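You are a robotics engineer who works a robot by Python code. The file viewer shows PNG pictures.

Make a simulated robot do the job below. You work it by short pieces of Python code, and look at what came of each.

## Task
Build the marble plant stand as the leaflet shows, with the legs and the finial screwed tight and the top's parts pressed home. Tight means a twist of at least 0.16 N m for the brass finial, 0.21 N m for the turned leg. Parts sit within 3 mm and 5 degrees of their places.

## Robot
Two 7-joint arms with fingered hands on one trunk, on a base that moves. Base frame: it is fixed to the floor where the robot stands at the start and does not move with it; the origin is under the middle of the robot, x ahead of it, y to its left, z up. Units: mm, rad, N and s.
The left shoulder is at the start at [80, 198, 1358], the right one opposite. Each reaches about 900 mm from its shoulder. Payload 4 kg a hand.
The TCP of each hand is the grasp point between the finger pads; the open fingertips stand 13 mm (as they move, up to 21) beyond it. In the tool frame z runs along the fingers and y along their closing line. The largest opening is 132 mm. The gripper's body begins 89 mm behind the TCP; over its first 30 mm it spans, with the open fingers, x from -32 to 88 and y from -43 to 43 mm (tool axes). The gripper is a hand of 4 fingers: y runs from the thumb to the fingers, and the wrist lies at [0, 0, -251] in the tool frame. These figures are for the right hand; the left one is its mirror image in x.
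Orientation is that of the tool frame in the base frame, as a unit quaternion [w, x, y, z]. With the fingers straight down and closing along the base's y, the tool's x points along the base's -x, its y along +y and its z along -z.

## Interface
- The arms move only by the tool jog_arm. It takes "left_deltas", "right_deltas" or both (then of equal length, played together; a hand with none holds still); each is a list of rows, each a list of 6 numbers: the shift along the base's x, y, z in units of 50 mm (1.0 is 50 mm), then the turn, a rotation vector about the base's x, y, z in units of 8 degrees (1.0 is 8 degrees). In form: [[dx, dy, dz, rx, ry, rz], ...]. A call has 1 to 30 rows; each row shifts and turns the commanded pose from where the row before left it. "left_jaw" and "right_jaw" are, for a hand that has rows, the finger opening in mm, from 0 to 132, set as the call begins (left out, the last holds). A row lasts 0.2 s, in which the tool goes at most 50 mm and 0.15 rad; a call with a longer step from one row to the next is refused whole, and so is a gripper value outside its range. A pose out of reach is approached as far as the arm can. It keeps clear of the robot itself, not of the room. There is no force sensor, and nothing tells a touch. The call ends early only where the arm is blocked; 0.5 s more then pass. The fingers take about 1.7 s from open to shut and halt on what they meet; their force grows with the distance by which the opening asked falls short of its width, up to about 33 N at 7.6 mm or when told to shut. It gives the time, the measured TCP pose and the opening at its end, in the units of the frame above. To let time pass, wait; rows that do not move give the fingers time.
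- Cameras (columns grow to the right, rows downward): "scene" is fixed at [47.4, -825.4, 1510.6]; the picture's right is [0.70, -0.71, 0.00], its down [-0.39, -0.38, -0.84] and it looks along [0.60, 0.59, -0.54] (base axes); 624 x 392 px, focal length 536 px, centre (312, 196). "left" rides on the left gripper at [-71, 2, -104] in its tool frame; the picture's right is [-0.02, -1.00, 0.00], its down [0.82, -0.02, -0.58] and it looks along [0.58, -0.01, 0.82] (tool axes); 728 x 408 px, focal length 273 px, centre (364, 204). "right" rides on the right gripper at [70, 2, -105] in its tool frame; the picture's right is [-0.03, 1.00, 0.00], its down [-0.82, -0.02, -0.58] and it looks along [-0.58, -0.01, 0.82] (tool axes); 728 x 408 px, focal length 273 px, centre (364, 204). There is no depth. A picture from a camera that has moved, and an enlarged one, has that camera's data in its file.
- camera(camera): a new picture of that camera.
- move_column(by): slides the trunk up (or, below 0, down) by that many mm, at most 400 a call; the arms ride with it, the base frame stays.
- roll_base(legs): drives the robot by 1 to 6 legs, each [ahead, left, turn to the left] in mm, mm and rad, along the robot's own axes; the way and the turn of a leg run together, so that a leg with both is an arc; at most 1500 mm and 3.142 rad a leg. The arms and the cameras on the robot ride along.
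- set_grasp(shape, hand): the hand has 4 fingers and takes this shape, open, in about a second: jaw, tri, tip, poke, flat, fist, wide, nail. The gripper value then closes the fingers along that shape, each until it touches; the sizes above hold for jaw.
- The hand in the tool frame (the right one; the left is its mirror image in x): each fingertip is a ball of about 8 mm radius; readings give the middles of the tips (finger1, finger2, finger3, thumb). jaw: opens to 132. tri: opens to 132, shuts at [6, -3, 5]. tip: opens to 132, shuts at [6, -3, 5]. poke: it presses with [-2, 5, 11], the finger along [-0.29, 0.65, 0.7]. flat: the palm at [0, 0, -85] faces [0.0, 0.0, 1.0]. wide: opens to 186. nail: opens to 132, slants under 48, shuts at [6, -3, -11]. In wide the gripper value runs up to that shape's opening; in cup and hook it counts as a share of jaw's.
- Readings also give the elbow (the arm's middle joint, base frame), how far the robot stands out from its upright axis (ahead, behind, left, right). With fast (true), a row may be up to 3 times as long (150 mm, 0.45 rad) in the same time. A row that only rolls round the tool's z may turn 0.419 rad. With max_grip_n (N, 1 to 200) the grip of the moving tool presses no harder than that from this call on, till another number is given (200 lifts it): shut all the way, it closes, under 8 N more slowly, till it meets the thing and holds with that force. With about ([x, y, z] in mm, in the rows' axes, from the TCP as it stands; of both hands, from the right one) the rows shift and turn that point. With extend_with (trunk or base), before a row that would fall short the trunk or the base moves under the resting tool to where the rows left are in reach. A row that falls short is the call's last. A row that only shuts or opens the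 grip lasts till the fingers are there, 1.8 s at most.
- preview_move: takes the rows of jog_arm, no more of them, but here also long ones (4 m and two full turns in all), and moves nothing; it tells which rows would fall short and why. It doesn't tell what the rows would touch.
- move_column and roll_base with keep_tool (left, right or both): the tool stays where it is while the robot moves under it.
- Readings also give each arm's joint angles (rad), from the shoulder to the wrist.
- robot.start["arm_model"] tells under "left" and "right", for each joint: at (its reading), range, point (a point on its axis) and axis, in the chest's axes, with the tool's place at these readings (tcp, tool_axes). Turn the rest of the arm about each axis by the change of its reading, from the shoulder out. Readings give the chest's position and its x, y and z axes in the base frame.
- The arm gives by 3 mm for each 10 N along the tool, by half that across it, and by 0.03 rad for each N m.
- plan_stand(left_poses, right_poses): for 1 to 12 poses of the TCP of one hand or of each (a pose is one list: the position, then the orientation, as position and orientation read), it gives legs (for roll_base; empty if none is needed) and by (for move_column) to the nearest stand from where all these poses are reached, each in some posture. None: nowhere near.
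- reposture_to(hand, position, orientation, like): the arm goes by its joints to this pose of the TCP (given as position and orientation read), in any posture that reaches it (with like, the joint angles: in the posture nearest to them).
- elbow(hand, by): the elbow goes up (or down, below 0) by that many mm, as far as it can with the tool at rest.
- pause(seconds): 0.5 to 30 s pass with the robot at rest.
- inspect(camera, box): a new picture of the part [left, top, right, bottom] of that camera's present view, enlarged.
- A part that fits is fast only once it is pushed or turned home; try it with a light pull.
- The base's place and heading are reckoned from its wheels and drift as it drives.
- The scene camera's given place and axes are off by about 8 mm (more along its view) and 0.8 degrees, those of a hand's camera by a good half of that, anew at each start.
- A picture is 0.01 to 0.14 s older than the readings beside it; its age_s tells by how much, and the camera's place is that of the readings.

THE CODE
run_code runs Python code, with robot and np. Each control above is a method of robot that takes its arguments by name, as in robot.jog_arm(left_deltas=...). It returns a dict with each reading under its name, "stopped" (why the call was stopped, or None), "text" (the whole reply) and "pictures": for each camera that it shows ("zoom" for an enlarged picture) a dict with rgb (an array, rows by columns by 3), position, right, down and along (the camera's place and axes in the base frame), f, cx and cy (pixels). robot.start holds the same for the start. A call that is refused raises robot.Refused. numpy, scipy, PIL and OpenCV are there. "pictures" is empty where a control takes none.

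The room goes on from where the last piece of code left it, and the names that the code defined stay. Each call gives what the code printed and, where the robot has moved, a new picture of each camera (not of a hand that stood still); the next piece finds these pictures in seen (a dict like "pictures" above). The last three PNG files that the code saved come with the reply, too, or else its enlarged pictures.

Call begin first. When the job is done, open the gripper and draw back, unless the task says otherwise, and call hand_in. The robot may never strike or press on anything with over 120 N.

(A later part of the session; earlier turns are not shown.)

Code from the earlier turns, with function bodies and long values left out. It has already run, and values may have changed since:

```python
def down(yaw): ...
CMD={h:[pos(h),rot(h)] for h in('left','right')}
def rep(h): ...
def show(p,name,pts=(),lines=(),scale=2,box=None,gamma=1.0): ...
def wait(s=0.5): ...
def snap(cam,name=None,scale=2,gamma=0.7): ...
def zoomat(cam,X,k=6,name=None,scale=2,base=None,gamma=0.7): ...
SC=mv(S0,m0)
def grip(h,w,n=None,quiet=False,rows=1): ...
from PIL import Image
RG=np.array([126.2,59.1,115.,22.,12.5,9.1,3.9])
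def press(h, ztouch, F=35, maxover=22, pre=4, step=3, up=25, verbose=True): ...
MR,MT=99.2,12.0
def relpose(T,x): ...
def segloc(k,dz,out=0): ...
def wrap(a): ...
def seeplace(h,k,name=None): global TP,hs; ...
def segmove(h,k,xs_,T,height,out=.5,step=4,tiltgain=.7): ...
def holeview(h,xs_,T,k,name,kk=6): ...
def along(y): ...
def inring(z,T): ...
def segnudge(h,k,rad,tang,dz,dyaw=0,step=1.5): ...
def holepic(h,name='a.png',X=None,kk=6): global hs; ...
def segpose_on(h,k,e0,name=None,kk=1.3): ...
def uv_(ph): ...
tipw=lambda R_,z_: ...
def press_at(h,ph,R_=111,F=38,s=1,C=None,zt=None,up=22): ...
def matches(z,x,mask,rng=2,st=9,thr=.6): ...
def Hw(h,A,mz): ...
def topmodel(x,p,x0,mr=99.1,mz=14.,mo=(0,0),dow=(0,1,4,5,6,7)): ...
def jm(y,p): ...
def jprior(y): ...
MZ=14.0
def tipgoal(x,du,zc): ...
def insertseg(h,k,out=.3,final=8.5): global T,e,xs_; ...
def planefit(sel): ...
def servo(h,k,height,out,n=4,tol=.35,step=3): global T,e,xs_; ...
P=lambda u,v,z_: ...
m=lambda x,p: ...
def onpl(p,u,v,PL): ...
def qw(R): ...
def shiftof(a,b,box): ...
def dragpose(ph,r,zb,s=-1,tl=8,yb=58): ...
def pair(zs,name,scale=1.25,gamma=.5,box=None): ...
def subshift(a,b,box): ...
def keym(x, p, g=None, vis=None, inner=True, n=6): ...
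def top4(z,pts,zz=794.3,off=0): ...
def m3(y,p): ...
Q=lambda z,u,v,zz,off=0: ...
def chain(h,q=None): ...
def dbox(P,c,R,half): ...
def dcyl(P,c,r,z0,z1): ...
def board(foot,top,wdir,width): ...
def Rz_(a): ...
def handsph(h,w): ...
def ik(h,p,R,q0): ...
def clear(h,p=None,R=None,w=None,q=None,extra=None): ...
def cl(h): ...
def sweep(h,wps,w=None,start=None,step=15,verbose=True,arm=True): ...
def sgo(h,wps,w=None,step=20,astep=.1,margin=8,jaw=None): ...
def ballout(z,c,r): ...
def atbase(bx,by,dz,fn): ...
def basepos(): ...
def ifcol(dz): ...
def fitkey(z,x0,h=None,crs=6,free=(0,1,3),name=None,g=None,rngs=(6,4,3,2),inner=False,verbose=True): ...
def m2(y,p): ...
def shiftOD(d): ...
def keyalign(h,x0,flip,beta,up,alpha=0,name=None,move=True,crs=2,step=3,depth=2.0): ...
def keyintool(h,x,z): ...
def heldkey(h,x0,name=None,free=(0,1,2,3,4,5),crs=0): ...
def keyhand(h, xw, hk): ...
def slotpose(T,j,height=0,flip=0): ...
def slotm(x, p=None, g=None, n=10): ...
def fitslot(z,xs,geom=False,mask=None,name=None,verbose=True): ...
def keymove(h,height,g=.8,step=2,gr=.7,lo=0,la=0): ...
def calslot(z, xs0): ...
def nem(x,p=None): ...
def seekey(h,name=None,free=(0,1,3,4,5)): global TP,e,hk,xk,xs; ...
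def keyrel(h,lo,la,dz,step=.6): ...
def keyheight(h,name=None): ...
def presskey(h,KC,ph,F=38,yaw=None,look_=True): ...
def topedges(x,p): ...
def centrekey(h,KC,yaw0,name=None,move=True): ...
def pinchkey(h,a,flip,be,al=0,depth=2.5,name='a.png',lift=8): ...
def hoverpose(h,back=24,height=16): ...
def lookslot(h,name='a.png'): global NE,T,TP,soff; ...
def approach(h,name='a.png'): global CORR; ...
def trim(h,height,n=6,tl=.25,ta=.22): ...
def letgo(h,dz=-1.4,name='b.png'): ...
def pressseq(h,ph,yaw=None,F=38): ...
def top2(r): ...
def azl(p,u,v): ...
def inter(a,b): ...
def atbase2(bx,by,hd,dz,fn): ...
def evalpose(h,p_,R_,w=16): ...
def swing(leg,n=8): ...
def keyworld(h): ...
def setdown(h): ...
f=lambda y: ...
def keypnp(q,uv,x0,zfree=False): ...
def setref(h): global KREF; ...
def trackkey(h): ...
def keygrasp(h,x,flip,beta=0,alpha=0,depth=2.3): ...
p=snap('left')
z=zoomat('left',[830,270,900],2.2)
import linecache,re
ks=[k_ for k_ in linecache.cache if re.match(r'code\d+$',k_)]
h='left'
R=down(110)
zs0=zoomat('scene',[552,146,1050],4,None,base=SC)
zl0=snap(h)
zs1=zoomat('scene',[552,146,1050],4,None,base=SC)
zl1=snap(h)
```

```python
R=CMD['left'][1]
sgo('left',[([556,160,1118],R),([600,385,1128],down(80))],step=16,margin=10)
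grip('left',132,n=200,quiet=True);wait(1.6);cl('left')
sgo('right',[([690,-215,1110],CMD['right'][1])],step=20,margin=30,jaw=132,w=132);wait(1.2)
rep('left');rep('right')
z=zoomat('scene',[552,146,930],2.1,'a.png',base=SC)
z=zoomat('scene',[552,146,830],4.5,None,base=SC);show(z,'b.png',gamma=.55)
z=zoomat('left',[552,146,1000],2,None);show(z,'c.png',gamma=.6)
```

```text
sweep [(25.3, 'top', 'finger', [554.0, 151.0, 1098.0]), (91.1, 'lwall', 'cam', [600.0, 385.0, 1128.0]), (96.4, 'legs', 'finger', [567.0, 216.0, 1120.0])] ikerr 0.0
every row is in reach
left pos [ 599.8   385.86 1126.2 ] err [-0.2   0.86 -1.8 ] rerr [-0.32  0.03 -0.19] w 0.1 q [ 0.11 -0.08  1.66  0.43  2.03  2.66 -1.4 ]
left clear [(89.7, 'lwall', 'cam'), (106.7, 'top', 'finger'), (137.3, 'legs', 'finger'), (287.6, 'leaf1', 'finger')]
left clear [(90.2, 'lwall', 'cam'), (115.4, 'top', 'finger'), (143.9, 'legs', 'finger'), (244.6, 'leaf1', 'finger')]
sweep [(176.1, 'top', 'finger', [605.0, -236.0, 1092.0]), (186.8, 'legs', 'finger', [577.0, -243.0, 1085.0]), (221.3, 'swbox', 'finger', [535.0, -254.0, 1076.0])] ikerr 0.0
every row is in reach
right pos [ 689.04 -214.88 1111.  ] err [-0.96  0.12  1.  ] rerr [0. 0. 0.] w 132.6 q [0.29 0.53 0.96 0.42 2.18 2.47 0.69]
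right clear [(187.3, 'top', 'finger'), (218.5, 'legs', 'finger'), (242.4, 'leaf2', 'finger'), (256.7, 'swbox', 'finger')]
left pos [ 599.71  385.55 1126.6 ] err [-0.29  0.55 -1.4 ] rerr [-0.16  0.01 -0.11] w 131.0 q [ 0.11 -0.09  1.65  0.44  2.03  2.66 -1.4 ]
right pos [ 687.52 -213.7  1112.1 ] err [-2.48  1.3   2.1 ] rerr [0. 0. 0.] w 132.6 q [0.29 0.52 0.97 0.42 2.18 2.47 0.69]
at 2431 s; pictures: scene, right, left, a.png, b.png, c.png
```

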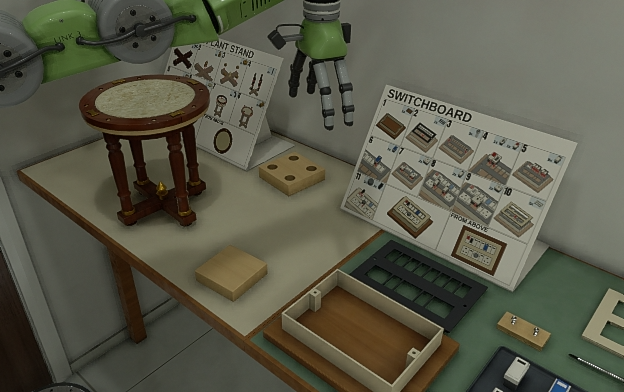

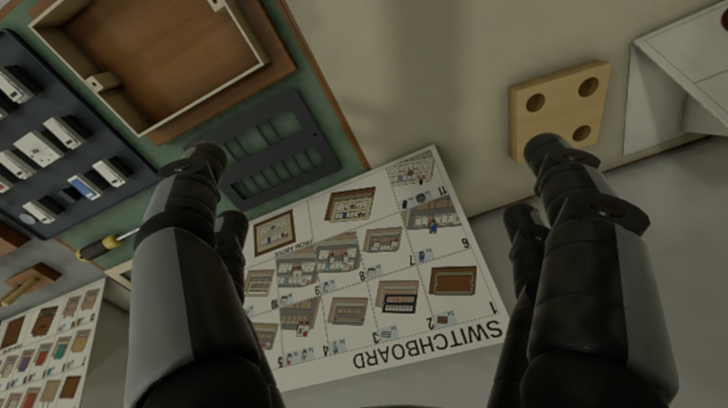

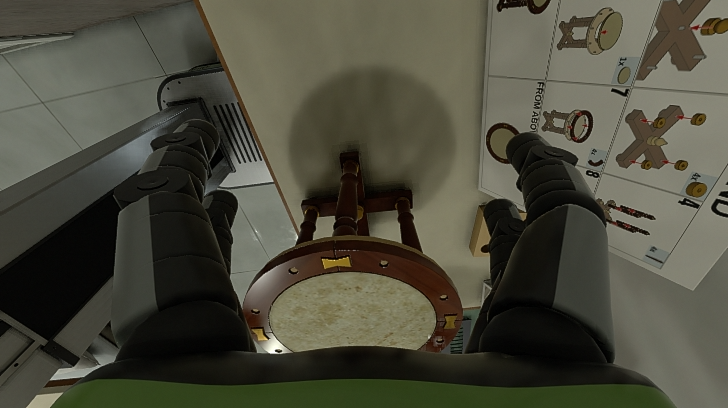

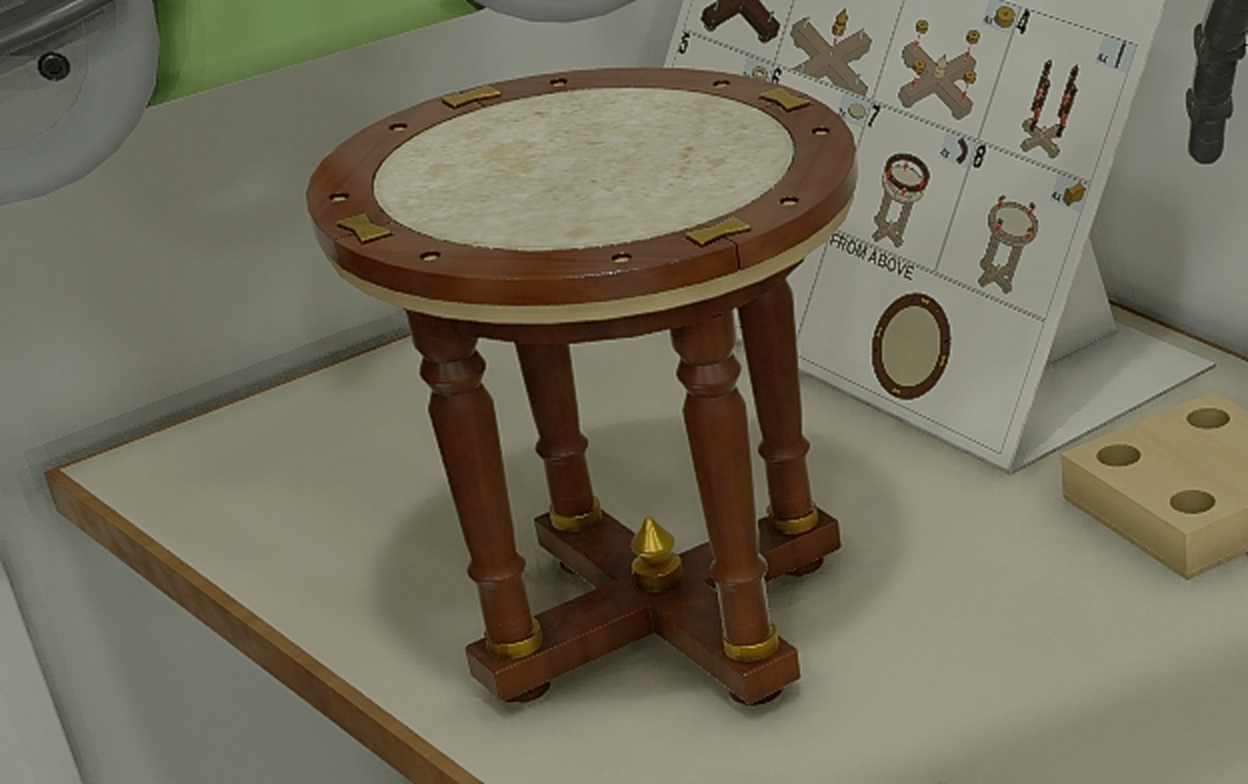

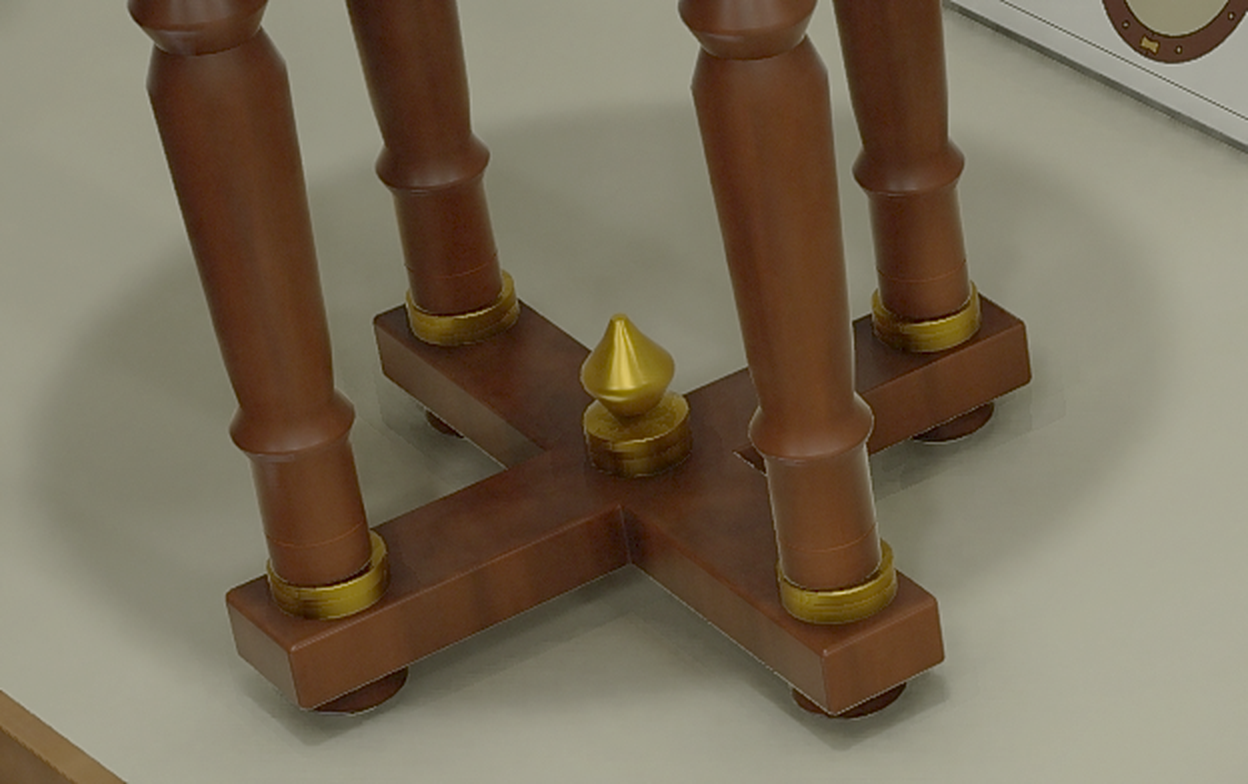

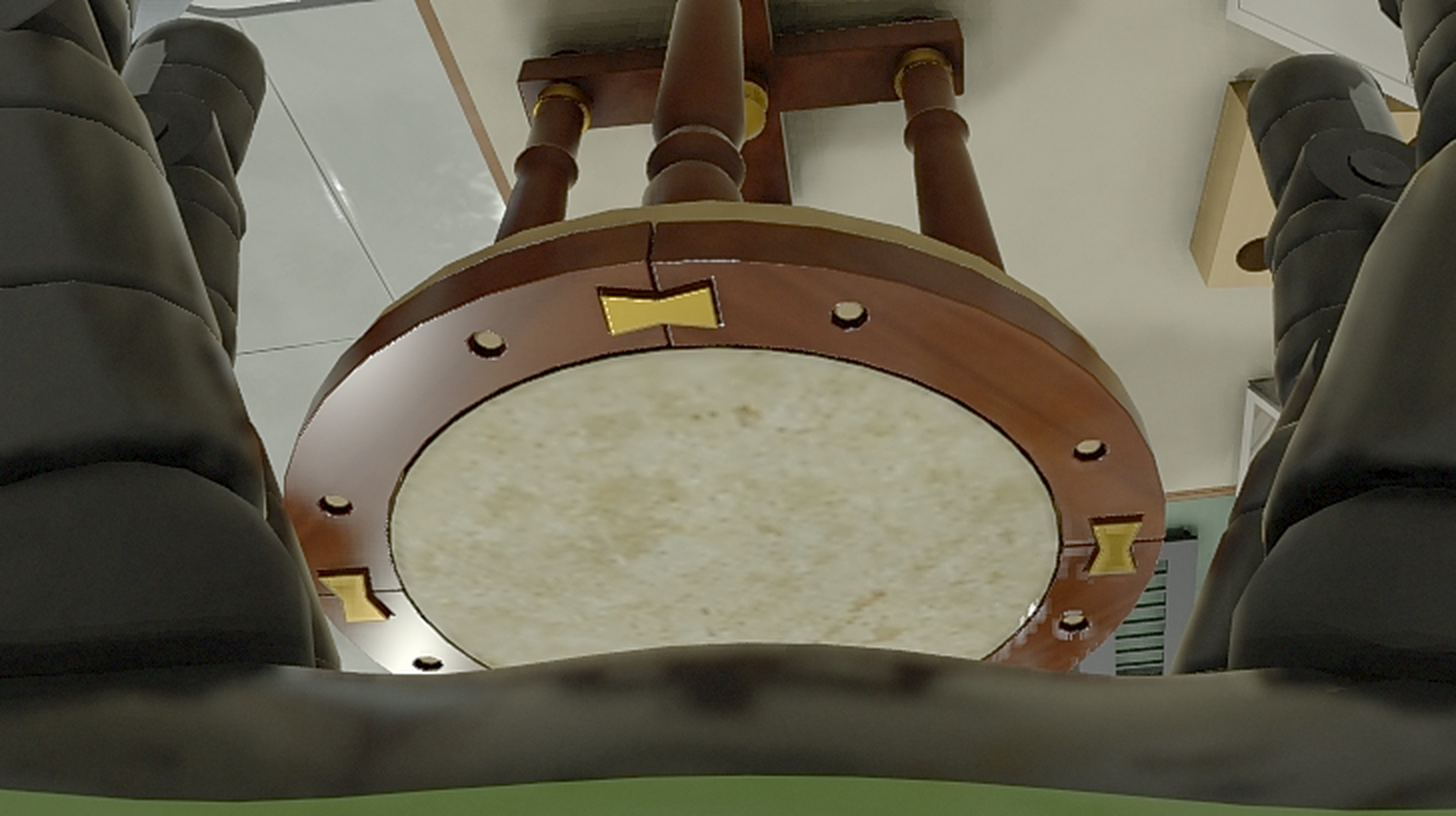

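```python
sgo('left',[([690,410,1135],down(90))],step=16,margin=40,w=132)
robot.pause(seconds=5)
s0=robot.start['pictures']['scene']['rgb'];s1=robot.camera(camera='scene')['pictures']['scene']['rgb']
g=lambda a:(255*(a/255.)**.7).astype(np.uint8)
Image.fromarray(np.vstack([g(s0),g(s1)])).resize((1248,1568),Image.LANCZOS).save('a.png')
z=zoomat('scene',[552,146,930],2.1,'b.png',base=SC)
```

```text
sweep [(68.6, 'lwall', 'cam', [690.0, 410.0, 1135.0]), (116.5, 'top', 'finger', [613.0, 389.0, 1129.0]), (144.7, 'legs', 'finger', [613.0, 389.0, 1129.0])] ikerr 0.0
every row is in reach
left pos [ 689.22  410.31 1136.2 ] err [-0.78  0.31  1.2 ] rerr [-0.25  0.24 -0.21] w 131.0 q [ 0.14  0.47  1.12  0.37  2.11  2.56 -1.18]
left clear [(67.9, 'lwall', 'cam'), (136.0, 'top', 'finger'), (166.4, 'legs', 'finger'), (170.4, 'leaf1', 'finger')]
at 2438 s; pictures: scene, left, a.png, b.png
```

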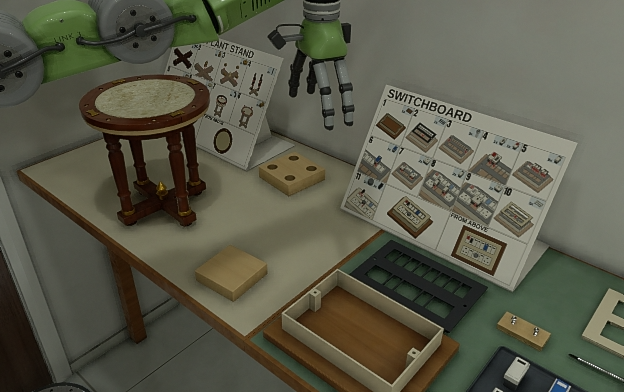

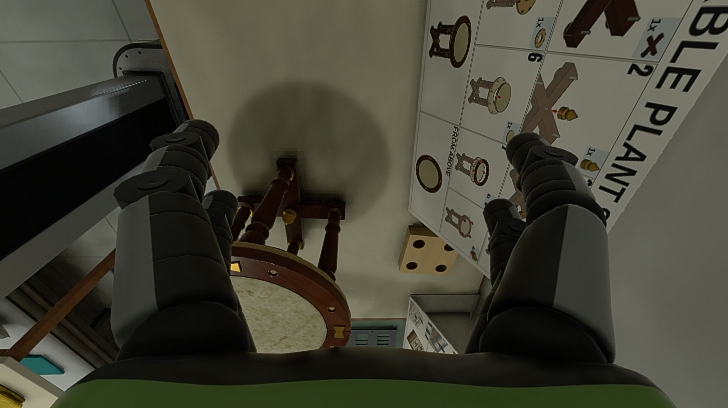

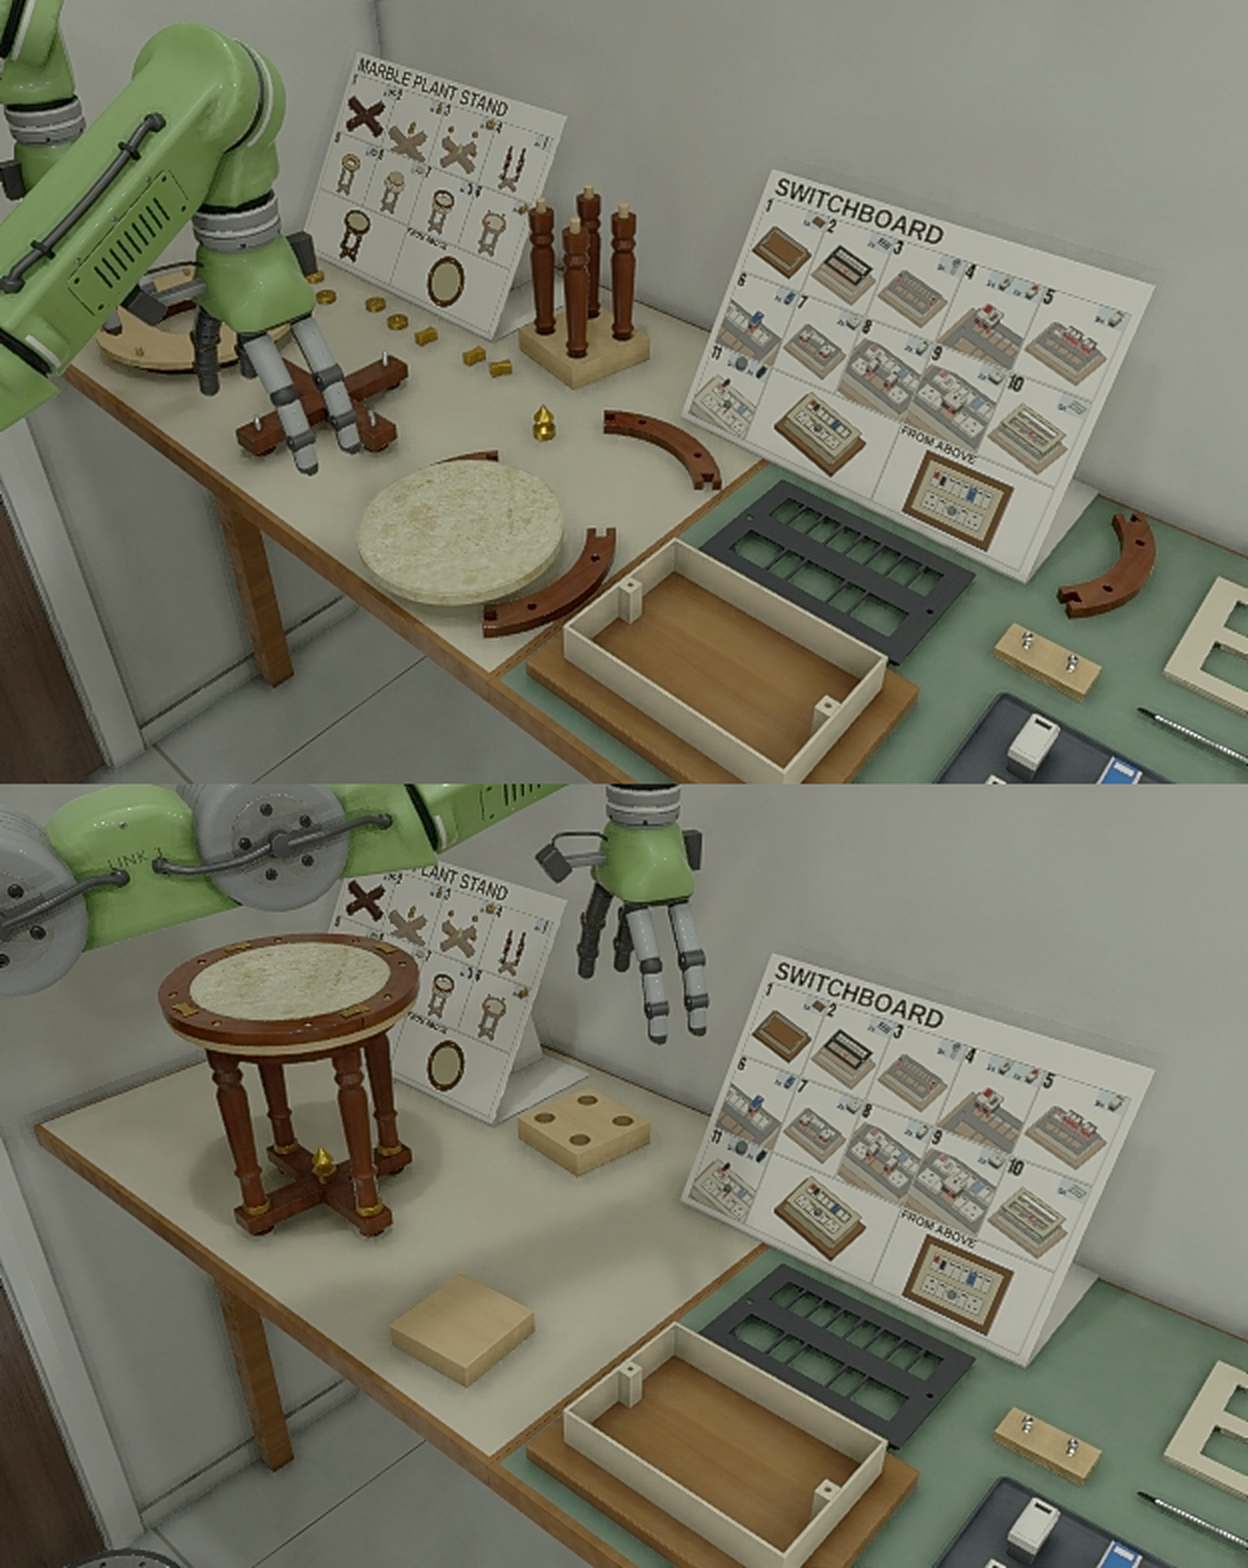

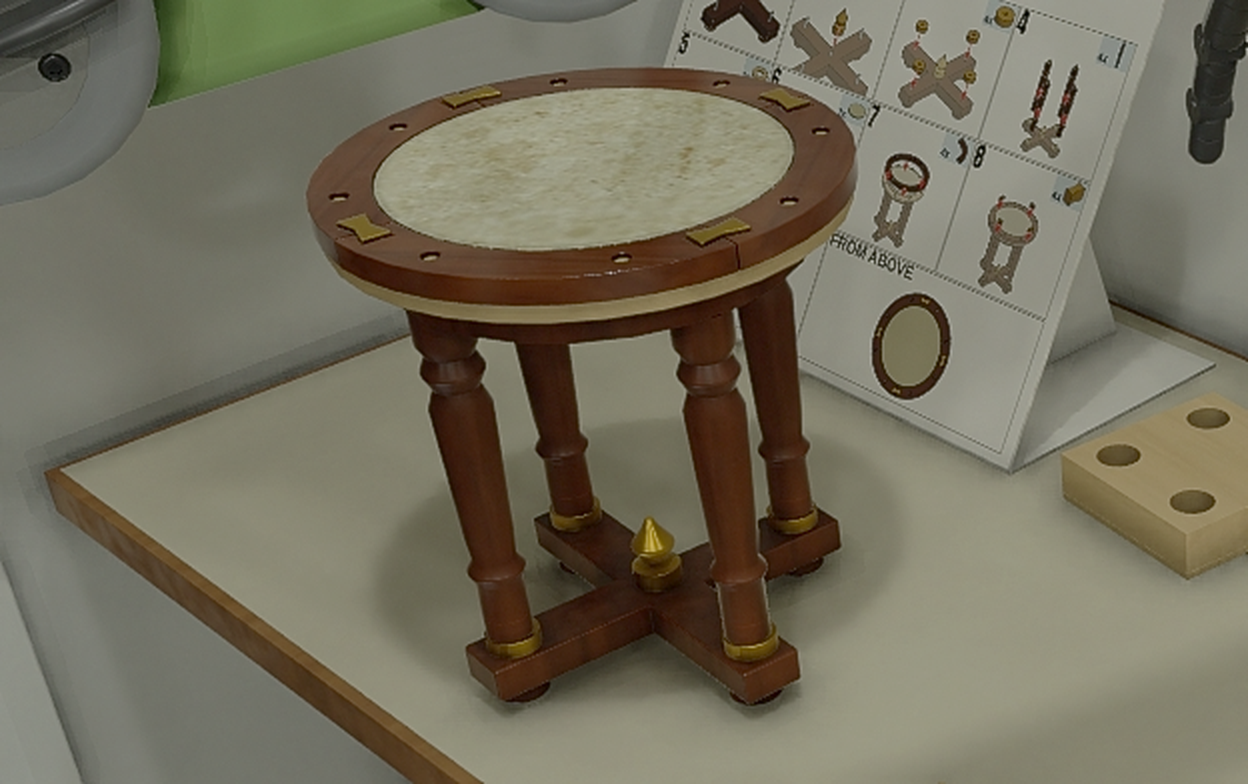

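Request:
hand_in()

```text
Handed in.
```

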